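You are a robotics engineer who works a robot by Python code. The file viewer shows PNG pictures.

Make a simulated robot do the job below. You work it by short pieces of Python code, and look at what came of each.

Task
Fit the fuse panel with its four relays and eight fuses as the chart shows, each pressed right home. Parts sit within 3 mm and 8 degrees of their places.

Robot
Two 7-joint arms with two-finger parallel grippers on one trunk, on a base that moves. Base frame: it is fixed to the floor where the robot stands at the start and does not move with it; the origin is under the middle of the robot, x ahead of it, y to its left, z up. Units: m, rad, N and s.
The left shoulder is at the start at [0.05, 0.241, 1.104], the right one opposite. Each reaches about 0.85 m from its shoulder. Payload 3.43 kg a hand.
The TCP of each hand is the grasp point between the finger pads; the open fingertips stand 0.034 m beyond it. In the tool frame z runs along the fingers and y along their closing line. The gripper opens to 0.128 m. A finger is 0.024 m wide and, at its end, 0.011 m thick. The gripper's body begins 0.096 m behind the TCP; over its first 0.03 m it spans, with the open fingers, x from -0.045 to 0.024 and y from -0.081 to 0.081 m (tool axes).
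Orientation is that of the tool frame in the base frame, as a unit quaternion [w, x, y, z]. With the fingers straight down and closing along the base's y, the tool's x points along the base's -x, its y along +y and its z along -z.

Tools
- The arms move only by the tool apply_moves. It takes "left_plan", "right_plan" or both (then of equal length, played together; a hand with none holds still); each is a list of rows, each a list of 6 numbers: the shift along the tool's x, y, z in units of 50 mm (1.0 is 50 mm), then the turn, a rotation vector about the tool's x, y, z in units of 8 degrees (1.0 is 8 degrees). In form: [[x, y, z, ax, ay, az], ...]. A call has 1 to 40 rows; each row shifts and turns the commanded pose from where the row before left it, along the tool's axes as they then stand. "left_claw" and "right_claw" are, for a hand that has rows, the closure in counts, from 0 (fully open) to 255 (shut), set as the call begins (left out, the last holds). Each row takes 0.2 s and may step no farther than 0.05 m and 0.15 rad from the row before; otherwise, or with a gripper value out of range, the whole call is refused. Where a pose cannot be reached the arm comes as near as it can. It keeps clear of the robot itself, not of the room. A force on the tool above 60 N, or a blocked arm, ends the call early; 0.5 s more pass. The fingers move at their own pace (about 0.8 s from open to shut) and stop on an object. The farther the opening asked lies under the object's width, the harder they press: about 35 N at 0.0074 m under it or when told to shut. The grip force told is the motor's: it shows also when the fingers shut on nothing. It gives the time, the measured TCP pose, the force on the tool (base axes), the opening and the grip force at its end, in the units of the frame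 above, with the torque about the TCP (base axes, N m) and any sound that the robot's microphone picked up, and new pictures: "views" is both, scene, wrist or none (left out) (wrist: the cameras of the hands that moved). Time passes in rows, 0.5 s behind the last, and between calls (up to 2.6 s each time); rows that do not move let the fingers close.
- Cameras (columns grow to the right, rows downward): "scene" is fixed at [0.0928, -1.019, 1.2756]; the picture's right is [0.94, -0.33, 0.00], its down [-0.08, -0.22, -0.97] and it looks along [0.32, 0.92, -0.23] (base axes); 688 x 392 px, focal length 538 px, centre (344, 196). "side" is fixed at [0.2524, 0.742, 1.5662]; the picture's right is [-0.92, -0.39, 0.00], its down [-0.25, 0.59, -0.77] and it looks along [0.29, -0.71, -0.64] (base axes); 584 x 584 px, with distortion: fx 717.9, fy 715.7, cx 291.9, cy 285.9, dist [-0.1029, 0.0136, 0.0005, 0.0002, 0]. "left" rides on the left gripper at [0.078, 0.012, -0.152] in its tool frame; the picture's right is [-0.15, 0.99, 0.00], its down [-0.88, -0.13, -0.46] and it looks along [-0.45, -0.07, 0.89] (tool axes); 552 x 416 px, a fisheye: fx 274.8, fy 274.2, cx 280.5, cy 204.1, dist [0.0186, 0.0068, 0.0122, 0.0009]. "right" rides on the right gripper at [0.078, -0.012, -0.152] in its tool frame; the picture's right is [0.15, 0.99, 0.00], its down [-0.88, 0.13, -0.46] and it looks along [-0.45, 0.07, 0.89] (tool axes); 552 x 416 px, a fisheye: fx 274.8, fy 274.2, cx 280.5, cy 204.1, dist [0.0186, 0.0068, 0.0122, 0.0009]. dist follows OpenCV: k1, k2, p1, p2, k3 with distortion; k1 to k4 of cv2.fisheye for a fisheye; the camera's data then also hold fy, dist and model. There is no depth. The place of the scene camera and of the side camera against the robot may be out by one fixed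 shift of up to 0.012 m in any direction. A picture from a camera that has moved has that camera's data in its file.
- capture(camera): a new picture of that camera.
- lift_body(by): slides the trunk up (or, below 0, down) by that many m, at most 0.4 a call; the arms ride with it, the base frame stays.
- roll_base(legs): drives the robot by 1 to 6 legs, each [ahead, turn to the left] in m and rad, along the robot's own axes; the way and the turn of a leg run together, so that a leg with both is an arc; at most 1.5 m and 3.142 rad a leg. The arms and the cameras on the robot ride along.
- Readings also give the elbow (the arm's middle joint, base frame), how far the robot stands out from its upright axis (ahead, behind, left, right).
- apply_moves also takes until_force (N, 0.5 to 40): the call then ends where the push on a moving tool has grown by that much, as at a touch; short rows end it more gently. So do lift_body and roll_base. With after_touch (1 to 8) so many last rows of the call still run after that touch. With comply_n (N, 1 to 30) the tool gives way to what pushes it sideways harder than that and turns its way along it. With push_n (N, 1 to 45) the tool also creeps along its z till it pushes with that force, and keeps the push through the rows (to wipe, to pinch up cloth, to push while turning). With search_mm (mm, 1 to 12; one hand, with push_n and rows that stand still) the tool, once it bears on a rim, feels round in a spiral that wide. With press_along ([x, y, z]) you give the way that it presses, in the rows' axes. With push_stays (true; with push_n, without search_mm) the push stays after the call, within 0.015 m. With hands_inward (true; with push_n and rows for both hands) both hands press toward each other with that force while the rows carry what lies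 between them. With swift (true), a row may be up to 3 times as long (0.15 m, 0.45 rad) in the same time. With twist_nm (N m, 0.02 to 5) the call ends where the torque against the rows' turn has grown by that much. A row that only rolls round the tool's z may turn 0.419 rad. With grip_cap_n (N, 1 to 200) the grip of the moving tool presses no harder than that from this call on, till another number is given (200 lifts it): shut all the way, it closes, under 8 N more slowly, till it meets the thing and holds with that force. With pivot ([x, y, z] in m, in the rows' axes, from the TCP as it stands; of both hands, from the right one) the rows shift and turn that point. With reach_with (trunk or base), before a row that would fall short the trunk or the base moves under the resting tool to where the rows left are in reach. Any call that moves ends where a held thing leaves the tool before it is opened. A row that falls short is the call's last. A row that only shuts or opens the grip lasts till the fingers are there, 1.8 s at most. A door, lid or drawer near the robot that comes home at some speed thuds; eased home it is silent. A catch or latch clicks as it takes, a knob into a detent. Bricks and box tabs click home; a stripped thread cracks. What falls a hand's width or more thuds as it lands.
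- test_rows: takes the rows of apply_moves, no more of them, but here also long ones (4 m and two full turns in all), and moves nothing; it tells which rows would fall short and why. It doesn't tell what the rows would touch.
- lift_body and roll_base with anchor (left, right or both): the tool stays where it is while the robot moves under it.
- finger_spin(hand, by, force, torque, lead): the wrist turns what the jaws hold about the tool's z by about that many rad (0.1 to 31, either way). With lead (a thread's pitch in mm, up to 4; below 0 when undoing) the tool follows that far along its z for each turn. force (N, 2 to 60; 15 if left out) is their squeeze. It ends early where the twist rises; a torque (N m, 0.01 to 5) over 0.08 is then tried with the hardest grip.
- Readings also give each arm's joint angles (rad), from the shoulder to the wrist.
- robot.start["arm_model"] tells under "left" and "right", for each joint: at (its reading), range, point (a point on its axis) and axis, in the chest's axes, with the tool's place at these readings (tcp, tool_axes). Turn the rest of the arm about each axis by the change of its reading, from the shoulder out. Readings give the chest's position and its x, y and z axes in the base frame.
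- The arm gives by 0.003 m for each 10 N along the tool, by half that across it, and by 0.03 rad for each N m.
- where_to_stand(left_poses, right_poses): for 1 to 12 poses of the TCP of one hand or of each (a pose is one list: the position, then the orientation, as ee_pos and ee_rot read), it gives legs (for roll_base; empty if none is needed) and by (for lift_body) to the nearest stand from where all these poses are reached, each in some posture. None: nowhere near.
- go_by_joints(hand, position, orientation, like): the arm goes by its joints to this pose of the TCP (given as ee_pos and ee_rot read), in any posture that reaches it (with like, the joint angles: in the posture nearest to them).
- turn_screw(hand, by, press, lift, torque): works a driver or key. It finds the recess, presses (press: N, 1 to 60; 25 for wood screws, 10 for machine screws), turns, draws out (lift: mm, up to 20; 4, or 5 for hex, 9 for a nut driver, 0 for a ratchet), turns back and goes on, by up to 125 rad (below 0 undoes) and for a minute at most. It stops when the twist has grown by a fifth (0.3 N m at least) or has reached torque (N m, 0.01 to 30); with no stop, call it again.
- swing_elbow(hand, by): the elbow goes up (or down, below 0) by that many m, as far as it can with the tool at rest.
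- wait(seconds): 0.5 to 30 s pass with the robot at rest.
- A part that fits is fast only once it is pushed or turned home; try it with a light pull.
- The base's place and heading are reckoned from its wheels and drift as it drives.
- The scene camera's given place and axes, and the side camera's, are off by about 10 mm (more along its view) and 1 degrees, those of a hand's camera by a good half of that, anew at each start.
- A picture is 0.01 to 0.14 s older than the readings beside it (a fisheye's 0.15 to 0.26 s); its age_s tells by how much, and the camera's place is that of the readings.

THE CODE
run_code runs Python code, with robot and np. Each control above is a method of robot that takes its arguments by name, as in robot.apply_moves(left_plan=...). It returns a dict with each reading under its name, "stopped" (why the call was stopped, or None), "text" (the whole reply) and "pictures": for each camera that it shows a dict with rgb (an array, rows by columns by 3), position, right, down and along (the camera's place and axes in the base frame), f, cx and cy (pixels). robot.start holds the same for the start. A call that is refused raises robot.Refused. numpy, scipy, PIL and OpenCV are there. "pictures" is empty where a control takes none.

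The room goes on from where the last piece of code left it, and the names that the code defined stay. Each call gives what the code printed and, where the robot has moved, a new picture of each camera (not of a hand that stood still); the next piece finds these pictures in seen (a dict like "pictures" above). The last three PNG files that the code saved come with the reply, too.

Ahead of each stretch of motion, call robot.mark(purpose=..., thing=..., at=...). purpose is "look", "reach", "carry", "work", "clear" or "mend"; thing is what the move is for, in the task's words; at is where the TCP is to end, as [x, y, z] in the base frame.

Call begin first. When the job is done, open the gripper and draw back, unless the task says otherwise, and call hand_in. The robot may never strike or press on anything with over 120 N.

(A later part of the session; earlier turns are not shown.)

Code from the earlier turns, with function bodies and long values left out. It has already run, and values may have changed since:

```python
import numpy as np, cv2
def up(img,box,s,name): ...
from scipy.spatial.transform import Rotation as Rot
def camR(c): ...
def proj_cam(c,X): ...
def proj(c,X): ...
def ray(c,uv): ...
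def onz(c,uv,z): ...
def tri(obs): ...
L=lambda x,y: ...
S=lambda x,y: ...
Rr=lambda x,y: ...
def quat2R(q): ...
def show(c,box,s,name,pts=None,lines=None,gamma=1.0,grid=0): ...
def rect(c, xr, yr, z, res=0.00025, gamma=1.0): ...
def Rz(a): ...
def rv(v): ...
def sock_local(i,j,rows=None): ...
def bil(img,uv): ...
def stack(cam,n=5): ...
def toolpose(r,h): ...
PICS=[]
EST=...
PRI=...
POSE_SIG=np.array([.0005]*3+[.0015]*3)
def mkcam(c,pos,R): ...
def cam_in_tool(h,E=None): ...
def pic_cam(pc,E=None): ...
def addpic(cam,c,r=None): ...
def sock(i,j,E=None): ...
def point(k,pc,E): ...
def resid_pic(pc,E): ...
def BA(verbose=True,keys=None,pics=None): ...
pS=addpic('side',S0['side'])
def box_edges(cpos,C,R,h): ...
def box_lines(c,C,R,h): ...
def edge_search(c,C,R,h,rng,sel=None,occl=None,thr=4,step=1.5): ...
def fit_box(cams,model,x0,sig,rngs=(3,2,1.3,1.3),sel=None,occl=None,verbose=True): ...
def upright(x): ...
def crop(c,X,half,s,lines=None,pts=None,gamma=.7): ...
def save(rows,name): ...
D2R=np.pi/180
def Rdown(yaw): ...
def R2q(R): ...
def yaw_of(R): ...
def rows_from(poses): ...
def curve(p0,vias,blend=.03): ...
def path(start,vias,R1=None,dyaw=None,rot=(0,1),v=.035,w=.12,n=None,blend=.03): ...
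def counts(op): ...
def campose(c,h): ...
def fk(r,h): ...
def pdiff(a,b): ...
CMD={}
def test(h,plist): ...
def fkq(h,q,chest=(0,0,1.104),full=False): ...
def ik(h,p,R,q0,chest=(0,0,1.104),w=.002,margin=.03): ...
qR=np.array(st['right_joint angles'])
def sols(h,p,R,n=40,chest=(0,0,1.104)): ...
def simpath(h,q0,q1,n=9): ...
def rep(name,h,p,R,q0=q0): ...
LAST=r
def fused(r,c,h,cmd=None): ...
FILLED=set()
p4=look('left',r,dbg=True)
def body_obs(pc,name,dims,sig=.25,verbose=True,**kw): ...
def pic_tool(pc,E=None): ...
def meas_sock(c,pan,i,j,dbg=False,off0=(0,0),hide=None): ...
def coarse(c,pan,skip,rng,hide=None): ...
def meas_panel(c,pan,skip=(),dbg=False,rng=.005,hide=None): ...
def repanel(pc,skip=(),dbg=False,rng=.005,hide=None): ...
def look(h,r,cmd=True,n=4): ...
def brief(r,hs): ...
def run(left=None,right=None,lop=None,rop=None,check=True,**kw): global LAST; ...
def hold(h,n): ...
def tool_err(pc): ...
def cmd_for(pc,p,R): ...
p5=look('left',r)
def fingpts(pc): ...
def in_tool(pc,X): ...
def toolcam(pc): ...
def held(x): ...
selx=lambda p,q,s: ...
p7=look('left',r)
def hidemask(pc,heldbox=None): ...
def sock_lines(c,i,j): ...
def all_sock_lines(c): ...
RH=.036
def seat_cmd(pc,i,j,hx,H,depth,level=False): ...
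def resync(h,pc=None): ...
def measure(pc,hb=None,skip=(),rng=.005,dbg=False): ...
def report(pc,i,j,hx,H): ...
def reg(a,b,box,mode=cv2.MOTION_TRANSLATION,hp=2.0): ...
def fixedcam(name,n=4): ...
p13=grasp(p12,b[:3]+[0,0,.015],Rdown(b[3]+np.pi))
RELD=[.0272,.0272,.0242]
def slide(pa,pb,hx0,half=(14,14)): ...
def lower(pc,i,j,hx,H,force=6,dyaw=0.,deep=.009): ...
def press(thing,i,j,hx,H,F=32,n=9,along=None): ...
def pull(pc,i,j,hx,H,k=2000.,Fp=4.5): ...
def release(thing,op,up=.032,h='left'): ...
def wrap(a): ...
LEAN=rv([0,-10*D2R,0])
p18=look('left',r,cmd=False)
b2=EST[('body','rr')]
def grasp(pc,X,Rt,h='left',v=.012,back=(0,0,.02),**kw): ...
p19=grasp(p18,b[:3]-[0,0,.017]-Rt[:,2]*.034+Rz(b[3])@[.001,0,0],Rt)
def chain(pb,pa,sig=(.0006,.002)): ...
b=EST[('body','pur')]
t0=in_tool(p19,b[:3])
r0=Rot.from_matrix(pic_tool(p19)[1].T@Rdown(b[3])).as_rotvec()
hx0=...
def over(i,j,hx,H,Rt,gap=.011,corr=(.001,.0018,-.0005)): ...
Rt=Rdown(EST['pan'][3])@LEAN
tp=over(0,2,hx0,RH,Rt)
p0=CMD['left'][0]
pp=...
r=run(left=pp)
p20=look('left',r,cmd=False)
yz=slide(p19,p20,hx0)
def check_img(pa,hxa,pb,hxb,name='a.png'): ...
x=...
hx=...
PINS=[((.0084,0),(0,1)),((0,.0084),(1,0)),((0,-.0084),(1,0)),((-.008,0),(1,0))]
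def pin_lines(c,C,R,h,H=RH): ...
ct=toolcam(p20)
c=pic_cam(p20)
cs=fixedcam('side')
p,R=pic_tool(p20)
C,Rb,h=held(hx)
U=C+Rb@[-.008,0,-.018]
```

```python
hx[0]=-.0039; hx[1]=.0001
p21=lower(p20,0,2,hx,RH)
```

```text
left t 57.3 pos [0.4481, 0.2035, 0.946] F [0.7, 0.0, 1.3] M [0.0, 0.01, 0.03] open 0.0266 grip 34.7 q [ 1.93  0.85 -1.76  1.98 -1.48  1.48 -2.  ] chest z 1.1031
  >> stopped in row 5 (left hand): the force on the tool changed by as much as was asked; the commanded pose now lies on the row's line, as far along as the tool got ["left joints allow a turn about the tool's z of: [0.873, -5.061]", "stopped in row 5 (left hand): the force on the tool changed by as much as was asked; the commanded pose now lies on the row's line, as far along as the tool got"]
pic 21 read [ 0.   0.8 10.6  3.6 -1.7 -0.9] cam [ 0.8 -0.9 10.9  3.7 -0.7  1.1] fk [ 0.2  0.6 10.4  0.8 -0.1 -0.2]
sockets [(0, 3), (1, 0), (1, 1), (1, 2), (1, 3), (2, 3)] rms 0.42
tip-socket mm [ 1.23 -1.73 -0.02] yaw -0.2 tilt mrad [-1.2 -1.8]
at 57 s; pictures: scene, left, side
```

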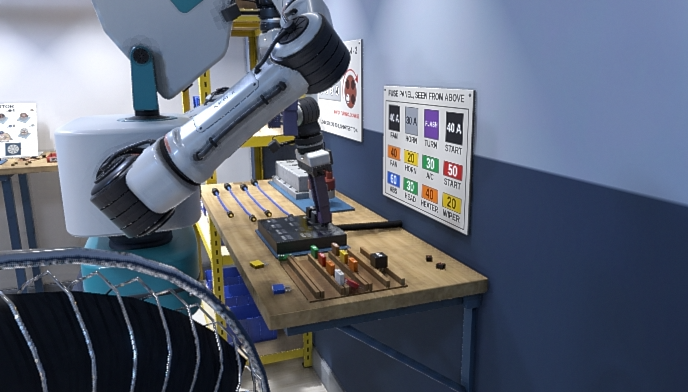

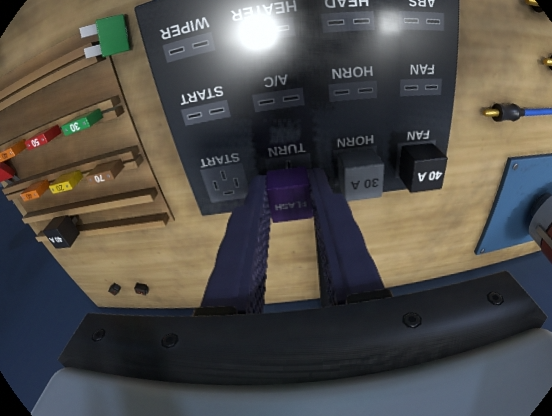

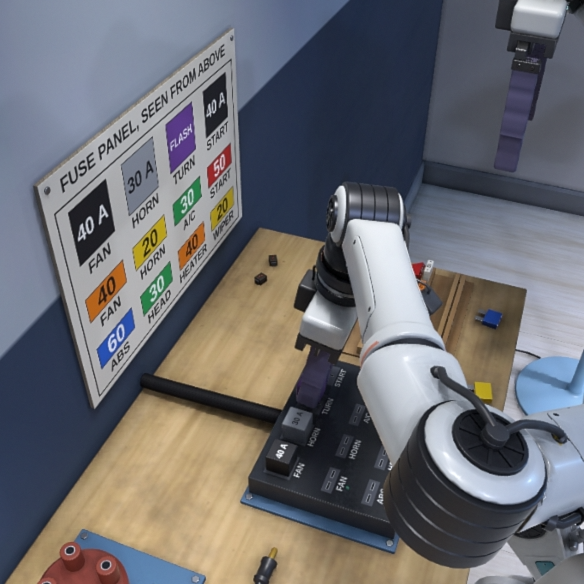

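```python
def relower(pc,i,j,hx,H,force=6,deep=.009,lift=.0015):
    t1=seat_cmd(pc,i,j,hx,H,-lift); t2=seat_cmd(pc,i,j,hx,H,deep); p0,R_=CMD['left']; t1[2]=max(t1[2],p0[2]+lift)
    mid=(p0+t1)/2; mid[2]=t1[2]
    pp=[CMD['left'],(mid,R_),(t1,R_),(t1,R_)]+[(p,R_) for p in np.linspace(t1,t2,8)[1:]]
    r=run(left=pp,until_force=force,check=False)
    pc2=look('left',r,cmd=False)
    if r['stopped']:
        CMD['left']=(np.r_[t1[:2],pc2['pose'][0][2]],R_); pc2['cmd']=CMD['left']
    measure(pc2,held(hx)); report(pc2,i,j,hx,H); return pc2
slide(p20,p21,hx)
p22=relower(p21,0,2,hx,RH)
```

```text
label cc 0.99 shift [-0.   -0.02] A [ 1.001  0.005 -0.001  1.001] as y,z mm [0.   0.03]
left t 59.9 pos [0.4471, 0.2062, 0.9414] F [0.4, 0.8, -2.1] M [0.05, 0.0, -0.03] open 0.0266 grip 34.8 q [ 1.92  0.86 -1.76  2.   -1.49  1.48 -2.  ] chest z 1.1031
  >> stopped in row 10 (left hand): the force on the tool changed by as much as was asked; the commanded pose now lies on the row's line, as far along as the tool got ["left joints allow a turn about the tool's z of: [0.873, -5.061]", "stopped in row 10 (left hand): the force on the tool changed by as much as was asked; the commanded pose now lies on the row's line, as far along as the tool got"]
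pic 22 read [ 0.3  1.8  4.2  5.5  0.4 -0.7] cam [ 1.1 -0.8  4.7  2.3 -0.8  1.1] fk [-0.5  0.9  4.6  1.9 -0.7 -2.1]
sockets [(0, 3), (1, 0), (1, 1), (1, 2), (1, 3), (2, 3)] rms 0.33
tip-socket mm [-0.48  0.19 -4.83] yaw -0.23 tilt mrad [-0.3 -2.2]
at 60 s; pictures: scene, left, side
```

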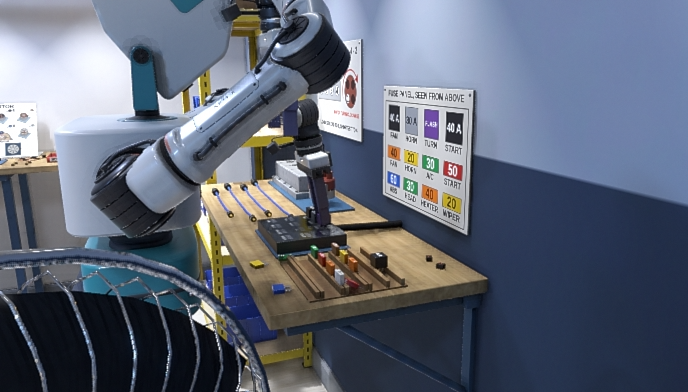

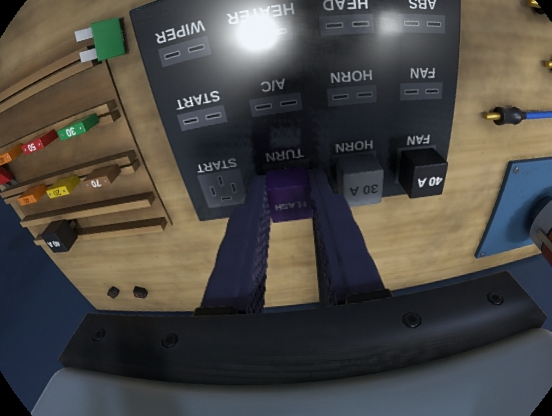

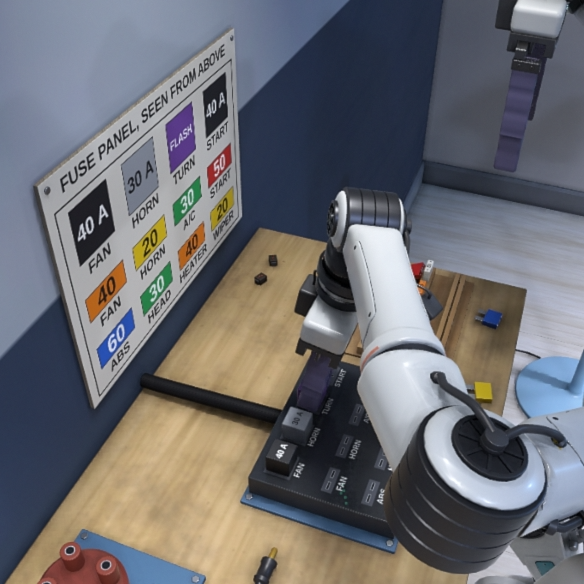

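```python
p23=press('purple FLASH relay',0,2,hx,RH,along=CMD['left'][1].T@[0,0,-1]); slide(p20,p23,hx)
if 'snap' in LAST['text']:
    p24=pull(p23,0,2,hx,RH)
```

```text
left t 61.8 pos [0.4454, 0.205, 0.935] F [-4.1, 4.7, 30.9] M [0.16, 0.22, -0.03] open 0.0266 grip 34.7 q [ 1.9   0.86 -1.76  2.   -1.52  1.47 -1.99] chest z 1.1039
  >> None ["left joints allow a turn about the tool's z of: [0.873, -4.887]", 'heard: snap']
pic 23 read [ -1.4   0.6  -6.7   3.7 -11.6  -0.9] cam [  1.    0.   -6.2   6.  -12.4   1.6] fk [-1.7  0.6 -7.9  4.1 -7.8 -1.3]
sockets [(1, 0), (1, 1), (1, 2), (1, 3), (2, 3)] rms 0.25
tip-socket mm [ -0.31   0.06 -11.41] yaw -0.26 tilt mrad [-11.3  -3.2]
label cc 0.95 shift [0.06 0.1 ] A [ 1.005 -0.001  0.006  0.995] as y,z mm [ 0.04 -0.16]
left t 63.3 pos [0.4458, 0.2051, 0.935] F [-0.4, 0.2, -3.5] M [0.09, -0.05, -0.03] open 0.0266 grip 34.9 q [ 1.9   0.86 -1.76  2.   -1.51  1.48 -1.99] chest z 1.1034
  >> None ["left joints allow a turn about the tool's z of: [0.873, -5.061]"]
pic 24 read [ -1.    0.7 -24.4   3.7  -1.7  -2.9] cam [  2.3  -0.3 -24.2   3.5  -1.6   1.4] fk [  0.9   0.6 -24.1   4.4  -2.4  -2.1]
sockets [(1, 0), (1, 1), (1, 2), (1, 3), (2, 3)] rms 0.26
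tip-socket mm [ -0.3    0.07 -11.52] yaw -0.26 tilt mrad [-2.2 -2.4]
at 63 s; pictures: scene, left, side
```

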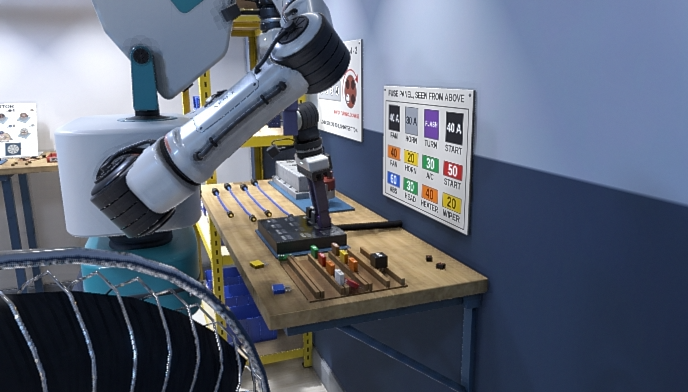

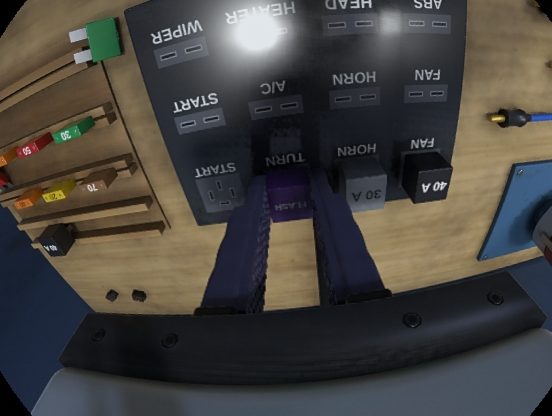

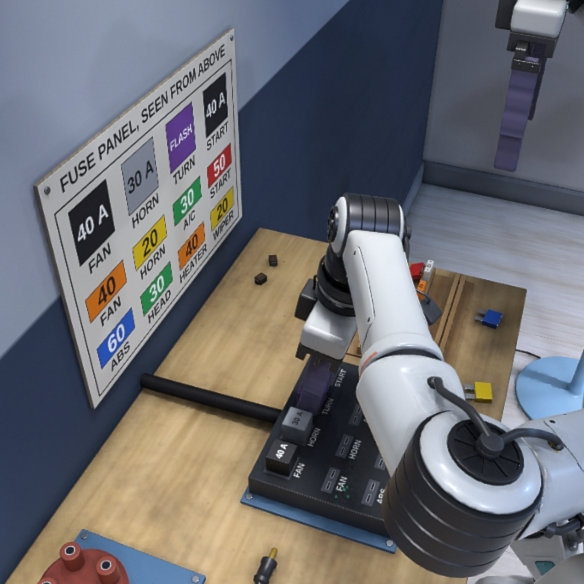

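```python
FILLED.add((0,2)); release('purple FLASH relay',.038)
b=EST[('body','rr')]; Rt=Rdown(b[3]); tp=b[:3]+[0,0,.05]+[0,.002,0]
robot.mark(purpose='reach',thing='black 40 A relay in the rack',at=(tp-[0,0,.035]).tolist())
p0=CMD['left'][0]
r=run(left=path(CMD['left'],[p0+[0,-.005,.012],[tp[0],tp[1]+.01,.98],tp],Rt,v=.04),lop=.044)
p25=look('left',r,cmd=False)
for k in [k for k in p5['obs'] if k[0]=='b' and k[1]=='rr']: del p5['obs'][k]
body_obs(p25,'rr',RELD,rngs=(4,2,1.3)); BA(False); body_obs(p25,'rr',RELD,rngs=(2,1.3)); BA(False)
b=EST[('body','rr')]; c=pic_cam(p25); print(b,in_tool(p25,b[:3]),pdiff(pic_tool(p25),p25['pose']))
save([[crop(c,b[:3],35,7,box_lines(c,*upright([*b,*RELD])),gamma=.5),crop(c,b[:3],35,7,gamma=.5)]],'a.png')
```

```text
left t 65.8 pos [0.4455, 0.2046, 0.9683] F [0.1, -0.7, -0.5] M [-0.01, -0.02, 0.02] open 0.038 grip 0.0 q [ 1.95  0.86 -1.71  1.97 -1.44  1.54 -2.01] chest z 1.1035
  >> None ["left joints allow a turn about the tool's z of: [0.873, -5.061]"]
left t 68.3 pos [0.4935, -0.0548, 0.9504] F [-0.1, -0.5, 0.3] M [0.0, 0.0, -0.01] open 0.044 grip 0.0 q [ 1.82 -0.04 -1.68  1.11 -1.29  1.58 -1.98] chest z 1.1038
  >> None ["left joints allow a turn about the tool's z of: [1.047, -5.236]"]
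pic 25 read [1.5 0.2 0.  0.  0.  1.7] cam [ 2.4 -1.5  0.1 -0.5 -0.1  3.5] fk [ 2.1 -0.4 -0.1 -1.3  0.7  1.7]
rr 25 [-0.1  0.2  0.  -2.9]
rr 25 [ 0. -0.  0. -4.]
[ 0.4916 -0.0565  0.901   0.0269] [0.001  0.0001 0.0498] [-1.2 -0.8  0.4 -1.9  2.8 -1.7]
at 68 s; pictures: scene, left, side, a.png
```

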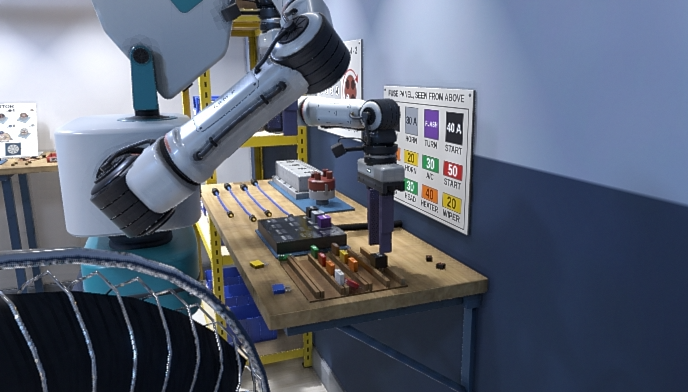

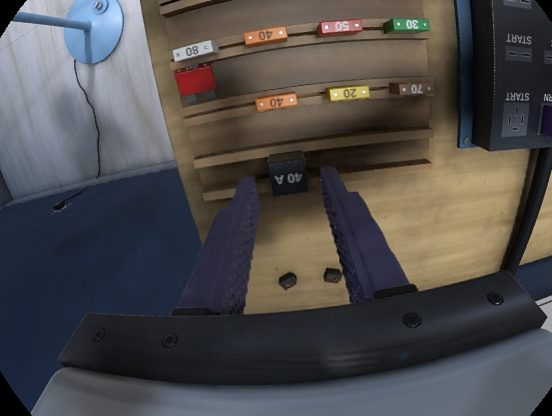

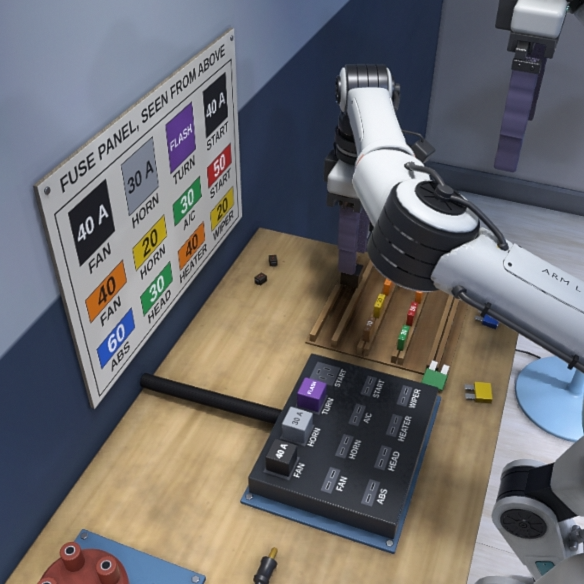

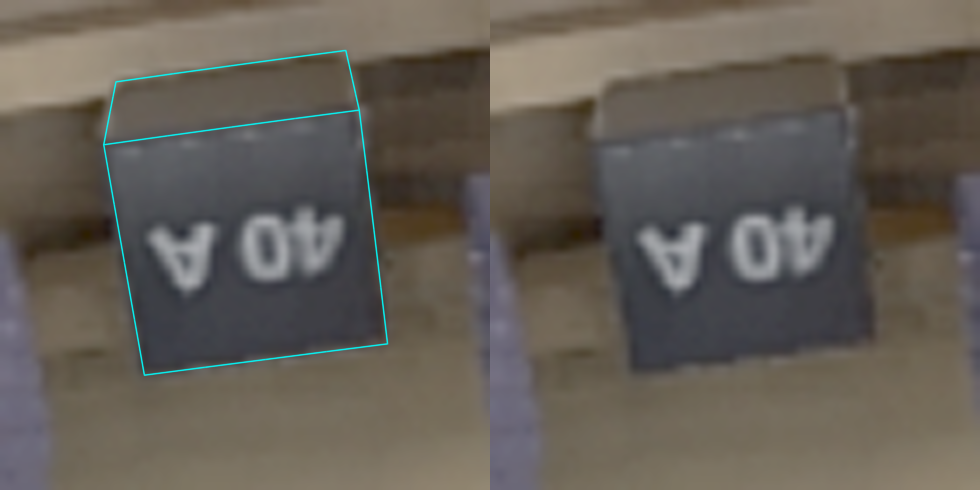

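```python
FUS=[.0086,.0288,.021]
cs0=pic_cam(pS)
init=dict(g30=(.384,.046),r50=(.3855,-.006),o1=(.387,-.058),o2=(.433,-.057),y20=(.432,-.005),br=(.430,.047),w80=(.389,-.110))
rows=[]
for n,(x_,y_) in init.items():
    pcs=[p4,p25,p20] if n not in('o1','w80') else [p4,p25,p18]
    cams=[pic_cam(p) for p in pcs]
    x=fit_box(cams,upright,[x_,y_,.901,EST['pan'][3],*FUS],[.003,.003,.002,.03,.0005,.0005,.001],rngs=(3,2,1.3,1.3))
    EST[('body',n)]=x[:4].copy()
    rows.append([crop(c,x[:3]-[0,0,.008],28,4,box_lines(c,*upright(x)),gamma=.6) for c in cams])
save(list(map(list,zip(*rows))),'a.png')
```

```text
fit [382.8  44.2 899.1  36.8   8.4  28.7  21.8] sd [0.  0.1 0.1 3.4 0.1 0.1 0.3] n [70, 105, 94] rms px 0.53
fit [384.7  -7.7 898.9  48.9   7.6  28.1  23.5] sd [0.  0.1 0.2 4.2 0.1 0.2 0.3] n [64, 108, 84] rms px 0.59
fit [386.1 -60.  898.   29.9   8.2  28.3  22. ] sd [0.1 0.1 0.4 4.5 0.1 0.2 0.5] n [63, 94, 0] rms px 0.31
fit [434.1 -58.5 899.4  38.8   8.4  28.3  21.6] sd [0.  0.1 0.2 4.6 0.1 0.2 0.5] n [46, 78, 71] rms px 0.44
fit [432.6  -6.5 899.3  27.    8.4  28.5  21.7] sd [0.  0.1 0.2 3.9 0.1 0.1 0.4] n [48, 86, 78] rms px 0.39
fit [430.9  45.8 898.8  28.5   7.9  28.6  21.7] sd [0.1 0.1 0.2 4.7 0.1 0.2 0.3] n [50, 93, 84] rms px 0.49
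fit [ 386.5 -114.2  890.7   24.7    9.    29.3   21.3] sd [0.1 0.1 0.2 4.  0.1 0.2 0.2] n [49, 104, 73] rms px 0.4
at 68 s; pictures: a.png
```

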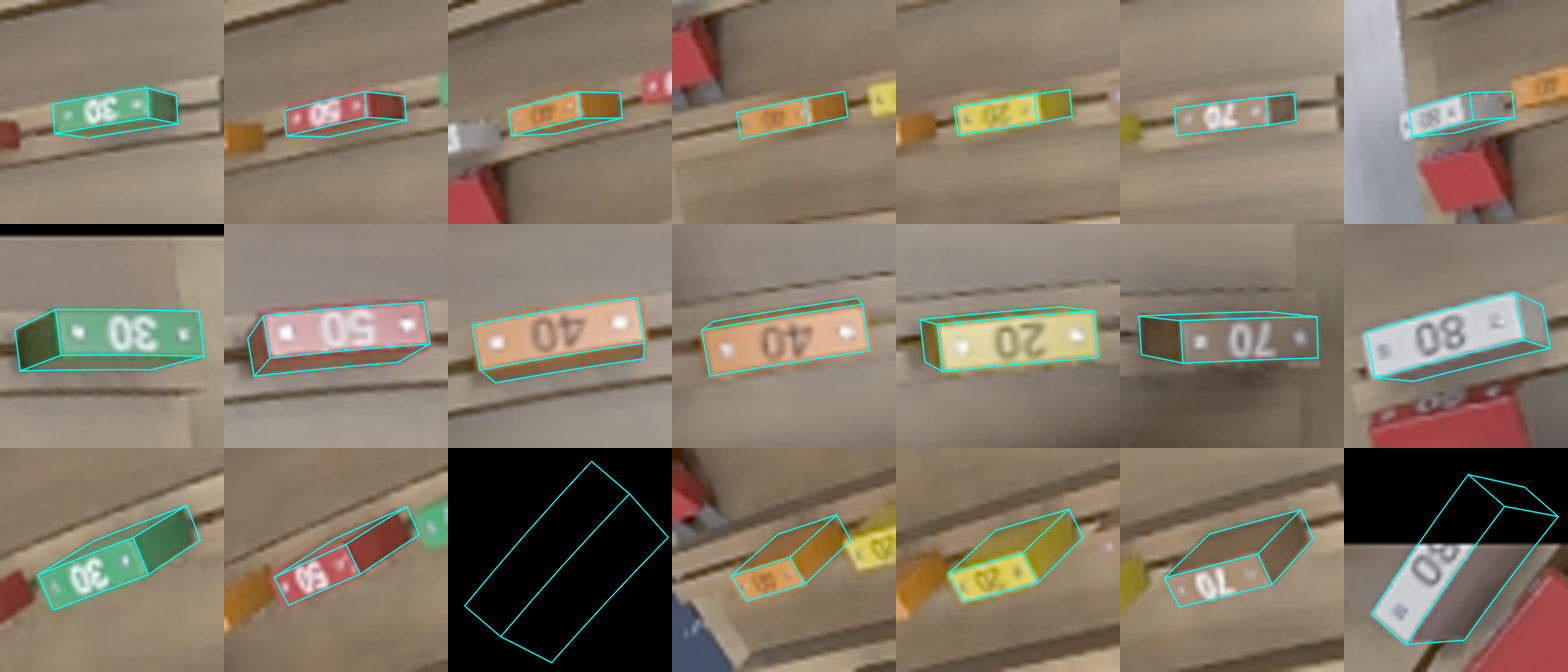

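```python
del EST[('body','w80')]
FUS=[.0084,.0286,.0216]
SF=['g30','r50','o1','o2','y20','br']
def seen_in(pc,X,m=22):
    u=proj(pic_cam(pc),X)[0]; H,W=pc['c']['rgb'].shape[:2]
    if not(m<u[0]<W-m and m*.6<u[1]<H-m): return False
    hm=hidemask(pc); x,y=u.round().astype(int); return not hm[max(y-12,0):y+12,max(x-18,0):x+18].any()
def see_fuses(pc,rngs=(2,1.3,1.3),verbose=False):
    got=[]
    for n in SF:
        if seen_in(pc,EST[('body',n)][:3]): body_obs(pc,n,FUS,sig=.35,rngs=rngs,verbose=verbose); got.append(n)
    return got
for pc in(p4,p25,p20): print(see_fuses(pc))
BA(False)
for n in SF+['rr']: print(n,EST[('body',n)])
b=EST[('body','rr')]
p26=grasp(p25,b[:3]+[.001,0,.0155],Rdown(b[3]))
print(see_fuses(p26,rngs=(4,2,1.3),verbose=True)); measure(p26); see_fuses(p26); BA(False)
b=EST[('body','rr')]; t0=in_tool(p26,b[:3]); print(t0)
hx0=fit_box([toolcam(p26)],held,[t0[0],0.0003,t0[2],0,0,0,*RELD],[.002,.001,.0002,.003,.003,.005,.0005,.0005,.0005],rngs=(3.5,2,1.5,1.2))
robot.mark(purpose='carry',thing='black 40 A relay',at=(sock(0,3)+[0,0,.04]).tolist())
Rt=Rdown(EST['pan'][3]); tp=over(0,3,hx0,RH,Rt,gap=.008,corr=(.0005,0,-.001)); p0=CMD['left'][0]
pp=path(CMD['left'],[p0+[0,0,.06],[tp[0],tp[1],p0[2]+.07],tp],Rt,v=.035,blend=.025)
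r=run(left=pp+[pp[-1]])
p27=look('left',r,cmd=False)
yz=slide(p26,p27,hx0); hx=hx0.copy(); hx[1:3]+=yz
measure(p27,held(hx)); report(p27,0,3,hx,RH)
check_img(p26,hx0,p27,hx)
```

```text
['g30', 'r50', 'o1', 'o2', 'y20', 'br']
['g30', 'r50', 'o1', 'o2', 'y20', 'br']
['g30', 'r50', 'o2', 'y20', 'br']
g30 [0.3827 0.0445 0.8996 0.0301]
r50 [ 0.3844 -0.0077  0.8993  0.0301]
o1 [ 0.3859 -0.0599  0.8985  0.0197]
o2 [ 0.4341 -0.0584  0.8994  0.0423]
y20 [ 0.4325 -0.0061  0.8994  0.0237]
br [0.4308 0.0462 0.8994 0.0255]
rr [ 0.4916 -0.0564  0.9015  0.0273]
left t 69.6 pos [0.4908, -0.0538, 0.9165] F [-0.1, 0.0, 0.3] M [-0.02, 0.0, 0.02] open 0.044 grip 0.1 q [ 1.77 -0.03 -1.71  1.15 -1.33  1.52 -1.96] chest z 1.1038
  >> None ["left joints allow a turn about the tool's z of: [1.047, -5.236]"]
left t 70.8 pos [0.4908, -0.0537, 0.9165] F [0.7, 0.6, 0.2] M [0.0, -0.04, -0.01] open 0.027 grip 34.9 q [ 1.77 -0.03 -1.71  1.15 -1.33  1.52 -1.96] chest z 1.1038
  >> None ["left joints allow a turn about the tool's z of: [1.047, -5.236]"]
pic 26 read [-1.2  1.5  0.6 -0.2  3.2 -0.2] cam [ 2.5 -0.8 -0.  -3.1  4.3  2. ] fk [ 0.6  0.1 -0.4 -2.3  5.3 -2.8]
g30 26 [-0.2  1.8  0.   1.5]
r50 26 [-0.2  1.7  0.   1. ]
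o1 26 [-0.3  1.  -0.  13. ]
o2 26 [-0.1  0.8  0.  -6.6]
y20 26 [ 0.1  1.3  0.  -5.3]
br 26 [   1.4    0.8   -0.  -104.1]
['g30', 'r50', 'o1', 'o2', 'y20', 'br']
sockets [] rms 0.9
[0.0002 0.     0.0146]
fit [-0.1  0.2 14.6  0.8  1.1  0.4 27.3 27.9 24.4] sd [0.1 0.  0.2 3.  3.1 3.4 0.1 0.1 0.3] n [147] rms px 0.44
left t 73.4 pos [0.4552, 0.1558, 0.9535] F [-0.9, 0.4, 0.2] M [0.0, 0.01, 0.01] open 0.027 grip 34.8 q [ 1.88  0.65 -1.7   1.75 -1.32  1.58 -2.02] chest z 1.1034
  >> None ["left joints allow a turn about the tool's z of: [0.873, -5.411]"]
pic 27 read [-0.5  1.6 -1.2 -4.  -0.1  2.8] cam [ 0.4 -1.  -2.4 -2.4  1.4  3.6] fk [-0.1  1.1 -1.2 -2.1  0.   2.5]
label cc 1.0 shift [0.   0.03] A [ 1.    -0.001  0.001  0.999] as y,z mm [-0.   -0.04]
sockets [(1, 0), (1, 1), (1, 2), (2, 0), (2, 1), (2, 2)] rms 0.51
tip-socket mm [-0.04  0.35  8.28] yaw -0.11 tilt mrad [4.3 2.1]
at 73 s; pictures: scene, left, side, a.png
```

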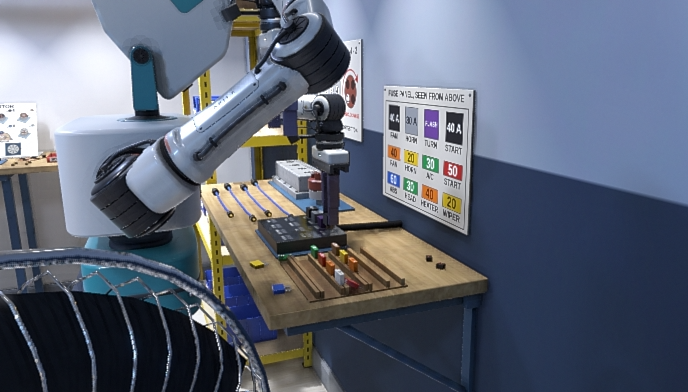

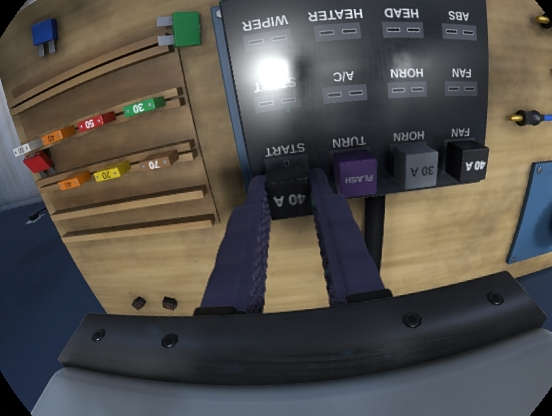

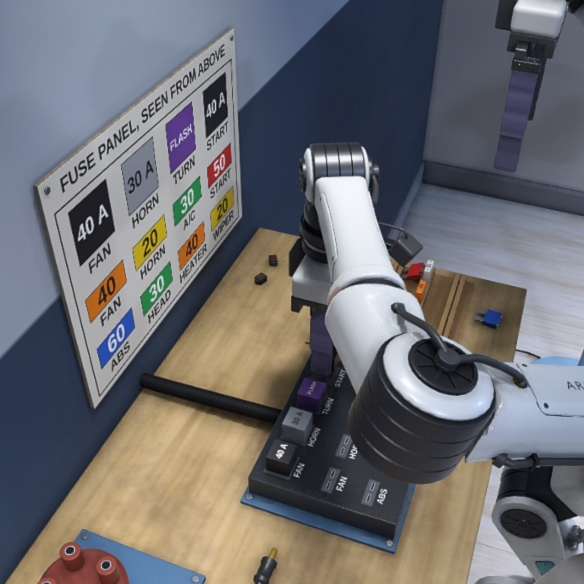

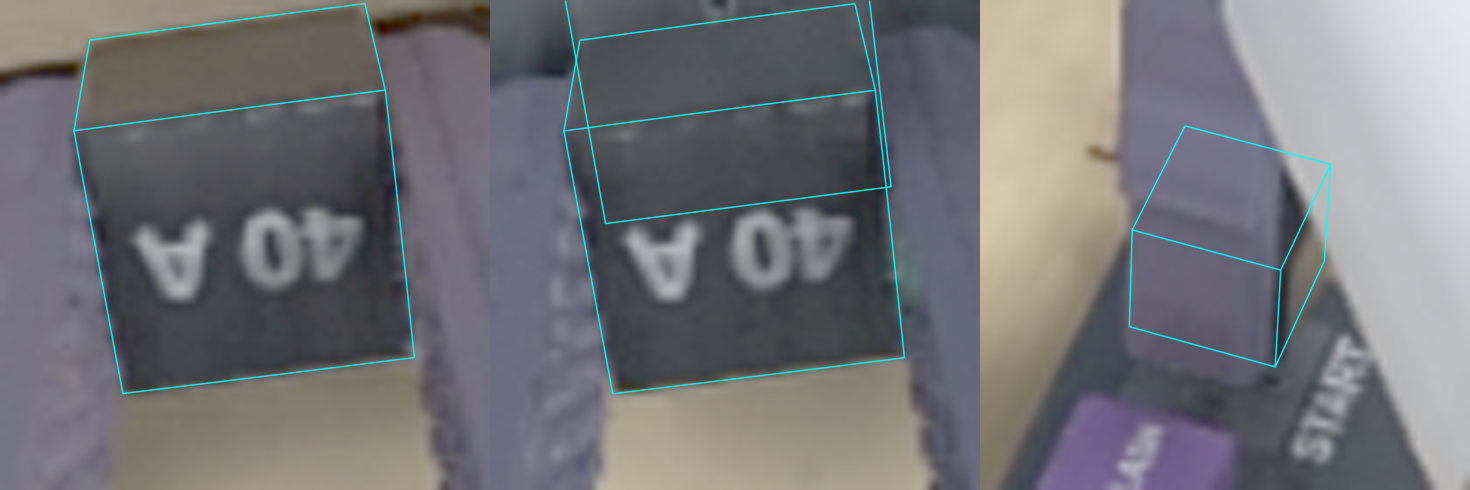

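```python
def tipoff(pc,i,j,hx,H):
    p,R=pic_tool(pc); C,Rb,h=held(hx); return (p+R@(np.array(hx[:3])-Rb[:,2]*H)-sock(i,j))
p28=lower(p27,0,3,hx,RH)
if tipoff(p28,0,3,hx,RH)[2]<-.0028:
    p29=press('black 40 A relay',0,3,hx,RH)
    if 'snap' in LAST['text']: p30=pull(p29,0,3,hx,RH)
```

```text
left t 76.2 pos [0.4557, 0.1556, 0.9395] F [-0.2, 0.6, -1.1] M [0.04, 0.0, 0.0] open 0.027 grip 34.9 q [ 1.86  0.65 -1.71  1.75 -1.34  1.56 -2.02] chest z 1.1034
  >> stopped in row 10 (left hand): the force on the tool changed by as much as was asked; the commanded pose now lies on the row's line, as far along as the tool got ["left joints allow a turn about the tool's z of: [0.873, -5.236]", "stopped in row 10 (left hand): the force on the tool changed by as much as was asked; the commanded pose now lies on the row's line, as far along as the tool got"]
pic 28 read [-0.   1.7  2.  -4.  -0.1  2.8] cam [ 1.   1.   2.6 -0.2  1.   5.2] fk [ 1.3  1.4  2.4 -0.8  0.6  4.1]
sockets [(1, 0), (1, 1), (1, 2), (2, 0), (2, 1), (2, 2)] rms 0.19
tip-socket mm [ 0.9   0.12 -7.02] yaw 0.08 tilt mrad [2.5 3.4]
left t 78.1 pos [0.4561, 0.1558, 0.9333] F [-1.8, 4.1, 30.8] M [0.17, 0.26, 0.07] open 0.027 grip 35.0 q [ 1.84  0.65 -1.71  1.75 -1.36  1.55 -2.02] chest z 1.1037
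  >> None ["left joints allow a turn about the tool's z of: [0.873, -5.236]", 'heard: snap']
pic 29 read [ 0.4  1.9 -6.5 -1.9 -6.   6.8] cam [ 1.6  0.2 -6.2 -0.4 -3.1  7.7] fk [-0.9  1.7 -6.5 -2.4 -3.5  5.9]
sockets [(1, 0), (1, 1), (1, 2), (2, 0), (2, 1), (2, 2)] rms 0.2
tip-socket mm [  1.01   0.02 -13.54] yaw 0.23 tilt mrad [-2.3  3.5]
left t 79.6 pos [0.4562, 0.1558, 0.9333] F [-0.4, 0.0, -4.0] M [0.01, -0.05, 0.02] open 0.027 grip 35.0 q [ 1.84  0.65 -1.71  1.76 -1.36  1.56 -2.01] chest z 1.1034
  >> None ["left joints allow a turn about the tool's z of: [0.873, -5.236]"]
pic 30 read [  0.5   1.9 -24.1  -2.   -2.    2.8] cam [  0.8  -0.2 -22.9  -1.4   0.6   7. ] fk [ -0.3   1.6 -23.9  -1.4  -0.9   4.3]
sockets [(1, 0), (1, 1), (1, 2), (2, 0), (2, 1), (2, 2)] rms 0.18
tip-socket mm [  0.96   0.01 -13.57] yaw 0.15 tilt mrad [0.6 4.1]
at 80 s; pictures: scene, left, side
```

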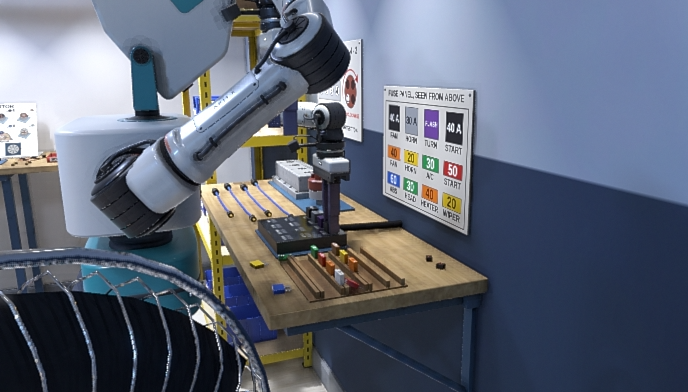

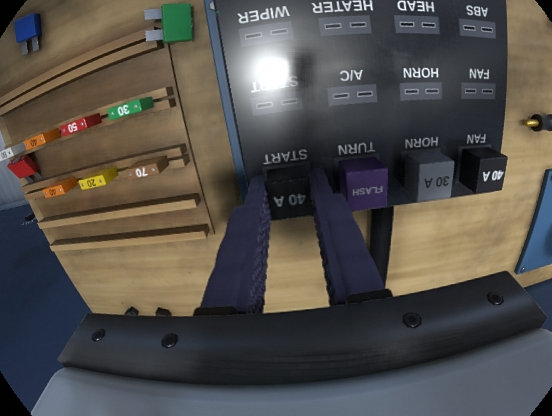

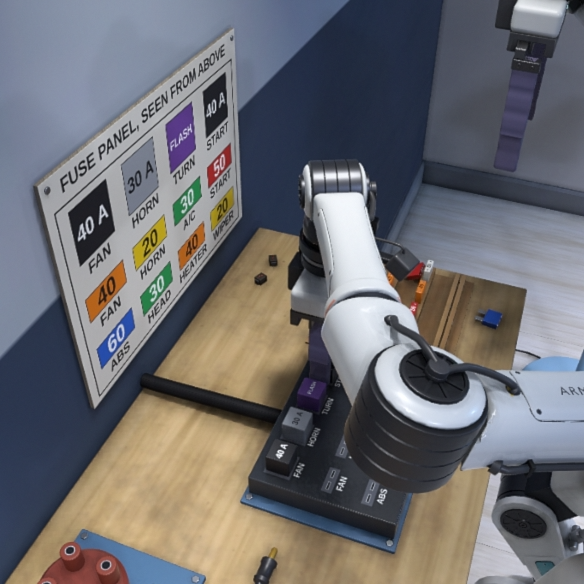

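```python
cL,cR,cS,cC=[pic_cam(p) for p in PICS[:4]]
print('fan base',onz(cR,(131,28),0.02),onz(pic_cam(p25),(93,30),.02),onz(pic_cam(p18),(80,90),.02))
print('pole',onz(cR,(128,23),0.04),ray(cR,(10,7)),cR['position'],ray(pic_cam(p18),(3,133)),pic_cam(p18)['position'])
for u in[(0,250),(100,255),(200,305),(250,370)]:
    d=ray(cC,u)[0]; print(u,[(cC['position']+d*t).round(2) for t in(.3,.45)])
def lying(x):  # centre, heading of blades, pitch up of blades, sizes: local z points to the head, x through the thickness
    d=np.array([np.cos(x[3])*np.cos(x[4]),np.sin(x[3])*np.cos(x[4]),np.sin(x[4])]); w=np.array([-np.sin(x[3]),np.cos(x[3]),0])
    return np.array(x[:3]),np.array([np.cross(w,-d),w,-d]).T,np.array(x[5:8])/2
LY={}; rows=[]
for n,hd,pt,z,cams in(('yel',15,0,.865,[cL,cS,cR,pic_cam(p7)]),('blue',-3,0,.865,[cL,cS,cR,pic_cam(p27)]),('green',-90,25,.870,[cL,pic_cam(p20),pic_cam(p27),pic_cam(p7)])):
    X=EST[('p',n)]; use=cams if n!='yel' else cams[:3]
    x=fit_box(use,lying,[X[0],X[1],z,hd*D2R,pt*D2R,*FUS],[.003,.003,.003,.1,.01 if pt==0 else .2,.0003,.0003,.0003],rngs=(3,2,1.3,1.3)); LY[n]=x
    print(n,np.degrees(x[3:5]))
    rows.append([crop(c,x[:3],27,7,box_lines(c,*lying(x))) for c in cams])
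save(rows,'a.png')
```

```text
fan base [[ 0.0348 -0.802   0.02  ]] [[ 0.0369 -0.8179  0.02  ]] [[ 0.0305 -0.8117  0.02  ]]
pole [[ 0.0116 -0.8097  0.04  ]] [[-0.1857 -0.7622 -0.6201]] [ 0.2221 -0.0527  1.3431] [[-0.4117 -0.7153 -0.5646]] [ 0.4758 -0.0529  1.0769]
(0, 250) [array([ 0.02, -0.75,  1.19]), array([-0.02, -0.61,  1.15])]
(100, 255) [array([ 0.06, -0.74,  1.18]), array([ 0.04, -0.6 ,  1.14])]
(200, 305) [array([ 0.1 , -0.75,  1.15]), array([ 0.11, -0.61,  1.09])]
(250, 370) [array([ 0.12, -0.77,  1.12]), array([ 0.14, -0.64,  1.04])]
fit [262.2  79.1 866.8 257.  -19.1   8.   28.6  20.8] sd [ 0.1  0.2  0.3 10.5 18.3  0.3  0.2  0.2] n [63, 65, 51] rms px 0.5
yel [14.724 -1.093]
fit [ 277.4  -69.1  866.5 -124.2   -1.2    7.9   28.9   21.5] sd [0.1 0.2 0.2 7.2 8.1 0.2 0.2 0.1] n [51, 59, 49, 84] rms px 0.36
blue [-7.1135 -0.0676]
fit [  326.1    85.3   870.9 -1661.6   481.5     7.7    29.     21.3] sd [ 0.1  0.1  0.2  4.4 11.1  0.4  0.1  0.1] n [69, 102, 114, 68] rms px 0.47
green [-95.2032  27.5905]
at 80 s; pictures: a.png
```

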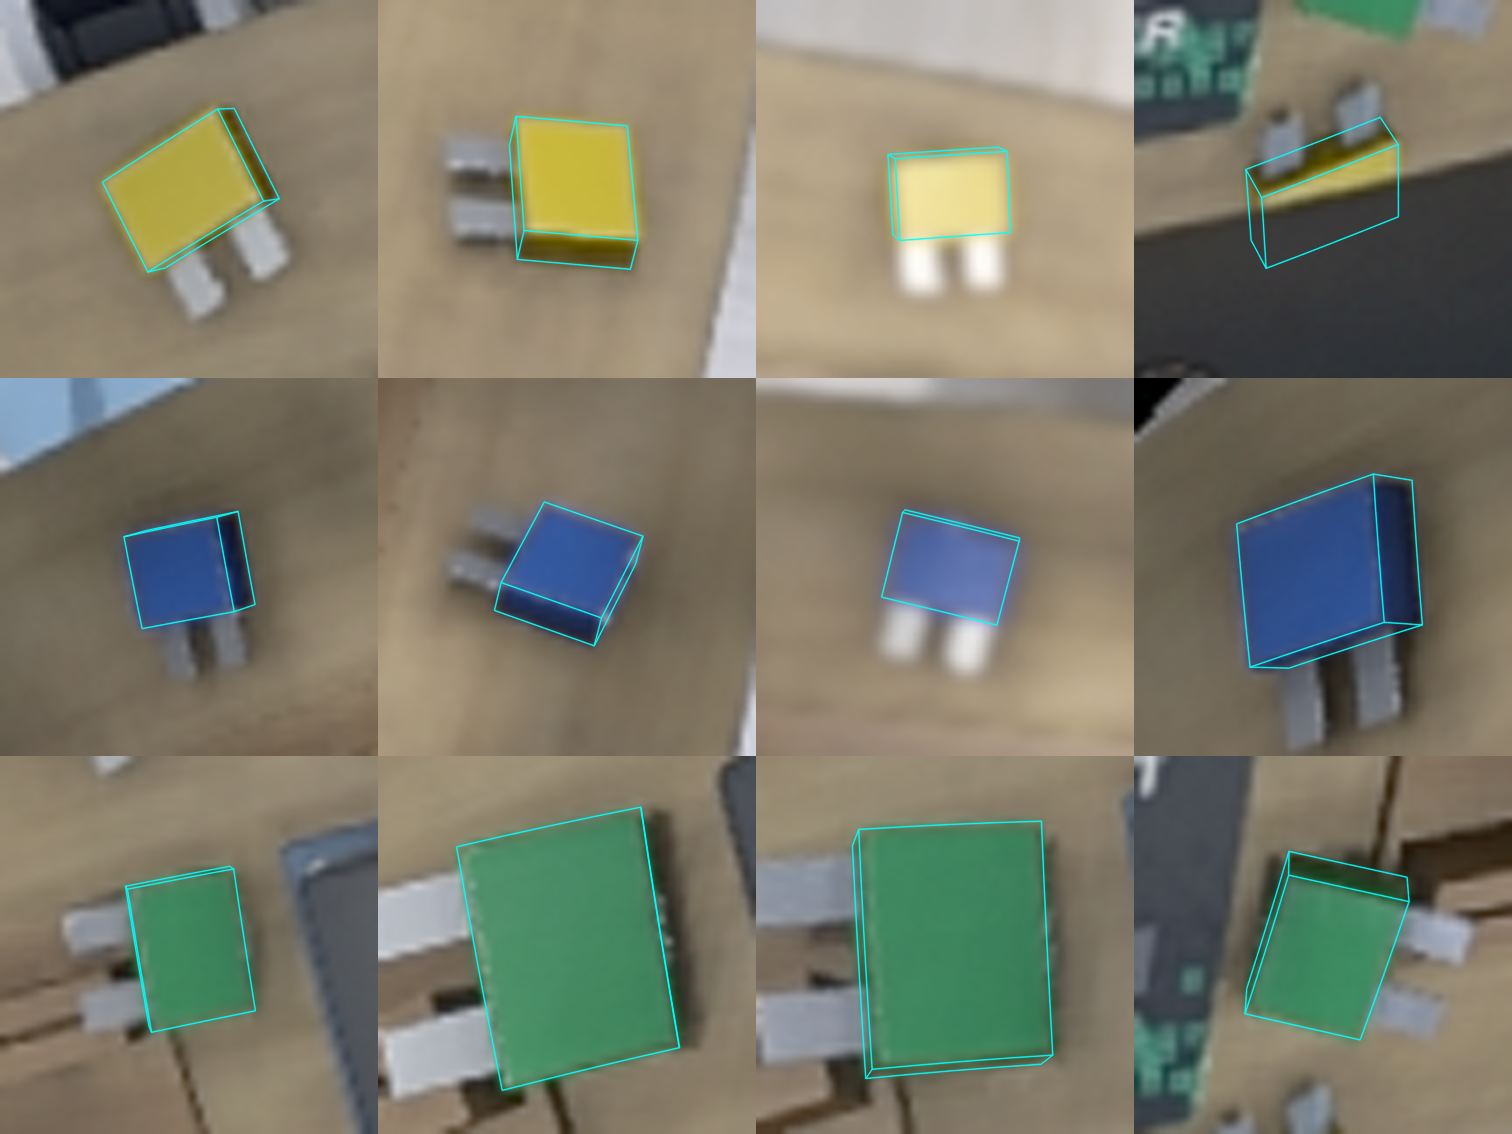

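```python
def Rx(a): return rv([a,0,0])
PY=EST['pan'][3]
HO=np.array([.385,.085,1.0])
def L_ho(lean=25): return Rx(-lean*D2R)@Rdown(np.pi)
def R_for(RL,pitch):
    # fuse: blade direction d=z_L, width along world x; in the right tool d=(-cos p,0,-sin p)
    d=RL[:,2]; y=np.array([1.,0,0]); n=np.cross(-d,y)
    F=np.array([-d,y,n]).T           # right tool axes for zero pitch
    return F@rv([0,pitch,0])
def pick_pose(x,off=.004,clear=.002):
    C,Rb,h=lying(x); R=Rdown(x[3]); d=-Rb[:,2]; tip=C+off*np.r_[d[:2],0]; tip[2]=.862+clear
    return tip-R[:,2]*.034,R
def sim(h,poses,q,every=3):
    for n,(p,R) in enumerate(poses):
        q,e=ik(h,p,R,q,w=2e-3)
        if n%every==0 or n==len(poses)-1: print(n,q.round(2),round(e,4),'elbow',fkq(h,q,full=True)[2][3].round(2))
    return q
gp=pick_pose(LY['green']); RLh=L_ho(); RRh=R_for(RLh,LY['green'][4]); print(RRh,RRh.T@RLh[:,2])
hoR=(HO-RRh[:,2]*.03-[0,0,.012],RRh)
p1=path(CMD['right'],[gp[0]+[0,0,.1],gp[0]],gp[1],rot=(0,.75)); q=sim('right',p1,qR,5)
p2=path(gp,[gp[0]+[0,0,.08],hoR[0]],hoR[1],rot=(.15,1)); q=sim('right',p2,q)
bp=pick_pose(LY['blue']); p3=path(hoR,[hoR[0]+[0,-.05,0],bp[0]+[0,0,.09],bp[0]],bp[1],rot=(.15,.8)); q=sim('right',p3,q)
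RR2=R_for(RLh,0); hoR2=(HO-RR2[:,2]*.03-[0,0,.012],RR2)
p4_=path(bp,[bp[0]+[0,0,.08],hoR2[0]],RR2,rot=(.15,1)); q=sim('right',p4_,q)
yp=pick_pose(LY['yel'])
print('L',ik('left',HO-RLh[:,2]*.02,RLh,np.array(LAST['left_joint angles'])+[0,0,0,0,0,0,3.],w=1e-3))
print(robot.test_rows(right_plan=rows_from([CMD['right'],(bp[0]+[0,0,.1],bp[1]),bp,(bp[0]+[0,0,.08],bp[1]),(yp[0]+[0,0,.05],yp[1]),yp]))['text'])
```

```text
[[ 0.      1.      0.    ]
 [-0.0452  0.      0.999 ]
 [ 0.999   0.      0.0452]] [-0.8863  0.     -0.4631]
0 [ 2.26  0.3  -1.28  1.58 -0.84  1.98 -1.6 ] 0.0 elbow [ 0.28 -0.31  1.3 ]
5 [ 2.25  0.23 -1.44  1.67 -0.88  1.75 -1.13] 0.0 elbow [ 0.29 -0.29  1.3 ]
10 [ 2.26  0.14 -1.62  1.69 -0.88  1.55 -0.58] 0.0 elbow [ 0.29 -0.26  1.3 ]
15 [ 2.25 -0.02 -1.8   1.66 -0.89  1.32 -0.03] 0.0 elbow [ 0.29 -0.21  1.3 ]
19 [ 2.13 -0.1  -1.96  1.73 -1.03  1.1   0.11] 0.0 elbow [ 0.31 -0.19  1.26]
0 [ 2.13 -0.1  -1.96  1.73 -1.03  1.1   0.11] 0.0 elbow [ 0.31 -0.19  1.26]
3 [ 2.17  0.05 -1.9   1.84 -1.04  1.01  0.1 ] 0.0 elbow [ 0.31 -0.24  1.27]
6 [ 2.13  0.31 -1.89  2.05 -1.17  0.73  0.1 ] 0.0 elbow [ 0.31 -0.32  1.26]
9 [ 2.01  0.54 -1.91  2.18 -1.31  0.45  0.02] 0.0 elbow [ 0.3  -0.38  1.21]
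12 [ 1.65  0.75 -1.76  2.19 -1.23  0.28 -0.39] 0.0 elbow [ 0.29 -0.44  1.12]
15 [ 0.97  0.79 -1.23  2.08 -0.87  0.41 -1.1 ] 0.0 elbow [ 0.25 -0.45  0.98]
17 [ 0.78  0.73 -1.06  2.   -0.74  0.51 -1.32] 0.0 elbow [ 0.23 -0.43  0.94]
0 [ 0.78  0.73 -1.06  2.   -0.74  0.51 -1.32] 0.0 elbow [ 0.23 -0.43  0.94]
3 [ 0.77  0.86 -0.98  2.02 -0.7   0.69 -1.36] 0.0 elbow [ 0.21 -0.47  0.96]
6 [ 0.98  0.9  -1.03  2.01 -0.82  0.93 -1.31] 0.0 elbow [ 0.23 -0.47  1.  ]
9 [ 1.18  0.86 -1.07  2.02 -0.94  1.16 -1.27] 0.0 elbow [ 0.25 -0.46  1.03]
12 [ 1.36  0.78 -1.12  2.05 -1.05  1.37 -1.24] 0.0 elbow [ 0.28 -0.45  1.06]
15 [ 1.52  0.68 -1.17  2.12 -1.13  1.55 -1.23] 0.0 elbow [ 0.3  -0.42  1.1 ]
18 [ 1.63  0.55 -1.26  2.21 -1.24  1.68 -1.21] 0.0 elbow [ 0.32 -0.39  1.13]
21 [ 1.58  0.47 -1.42  2.28 -1.46  1.68 -1.2 ] 0.0 elbow [ 0.34 -0.36  1.11]
22 [ 1.56  0.47 -1.45  2.29 -1.5   1.67 -1.2 ] 0.0 elbow [ 0.34 -0.36  1.1 ]
0 [ 1.56  0.47 -1.45  2.29 -1.5   1.67 -1.2 ] 0.0 elbow [ 0.34 -0.36  1.1 ]
3 [ 1.64  0.51 -1.31  2.24 -1.3   1.69 -1.17] 0.0 elbow [ 0.33 -0.38  1.13]
6 [ 1.59  0.6  -1.23  2.13 -1.2   1.58 -1.08] 0.0 elbow [ 0.32 -0.4   1.11]
9 [ 1.49  0.66 -1.19  2.07 -1.17  1.41 -0.97] 0.0 elbow [ 0.31 -0.42  1.09]
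12 [ 1.38  0.72 -1.17  2.06 -1.17  1.19 -0.82] 0.0 elbow [ 0.29 -0.43  1.07]
15 [ 1.28  0.75 -1.17  2.08 -1.23  0.94 -0.62] 0.0 elbow [ 0.28 -0.44  1.04]
18 [ 1.24  0.72 -1.2   2.07 -1.34  0.74 -0.41] 0.0 elbow [ 0.28 -0.43  1.03]
L (array([ 1.8803,  0.8458, -1.5042,  2.0064, -1.0954,  1.3437,  1.1922]), np.float64(2.6558759035181785e-06))
every row is in reach
at 80 s; pictures: scene, side
```

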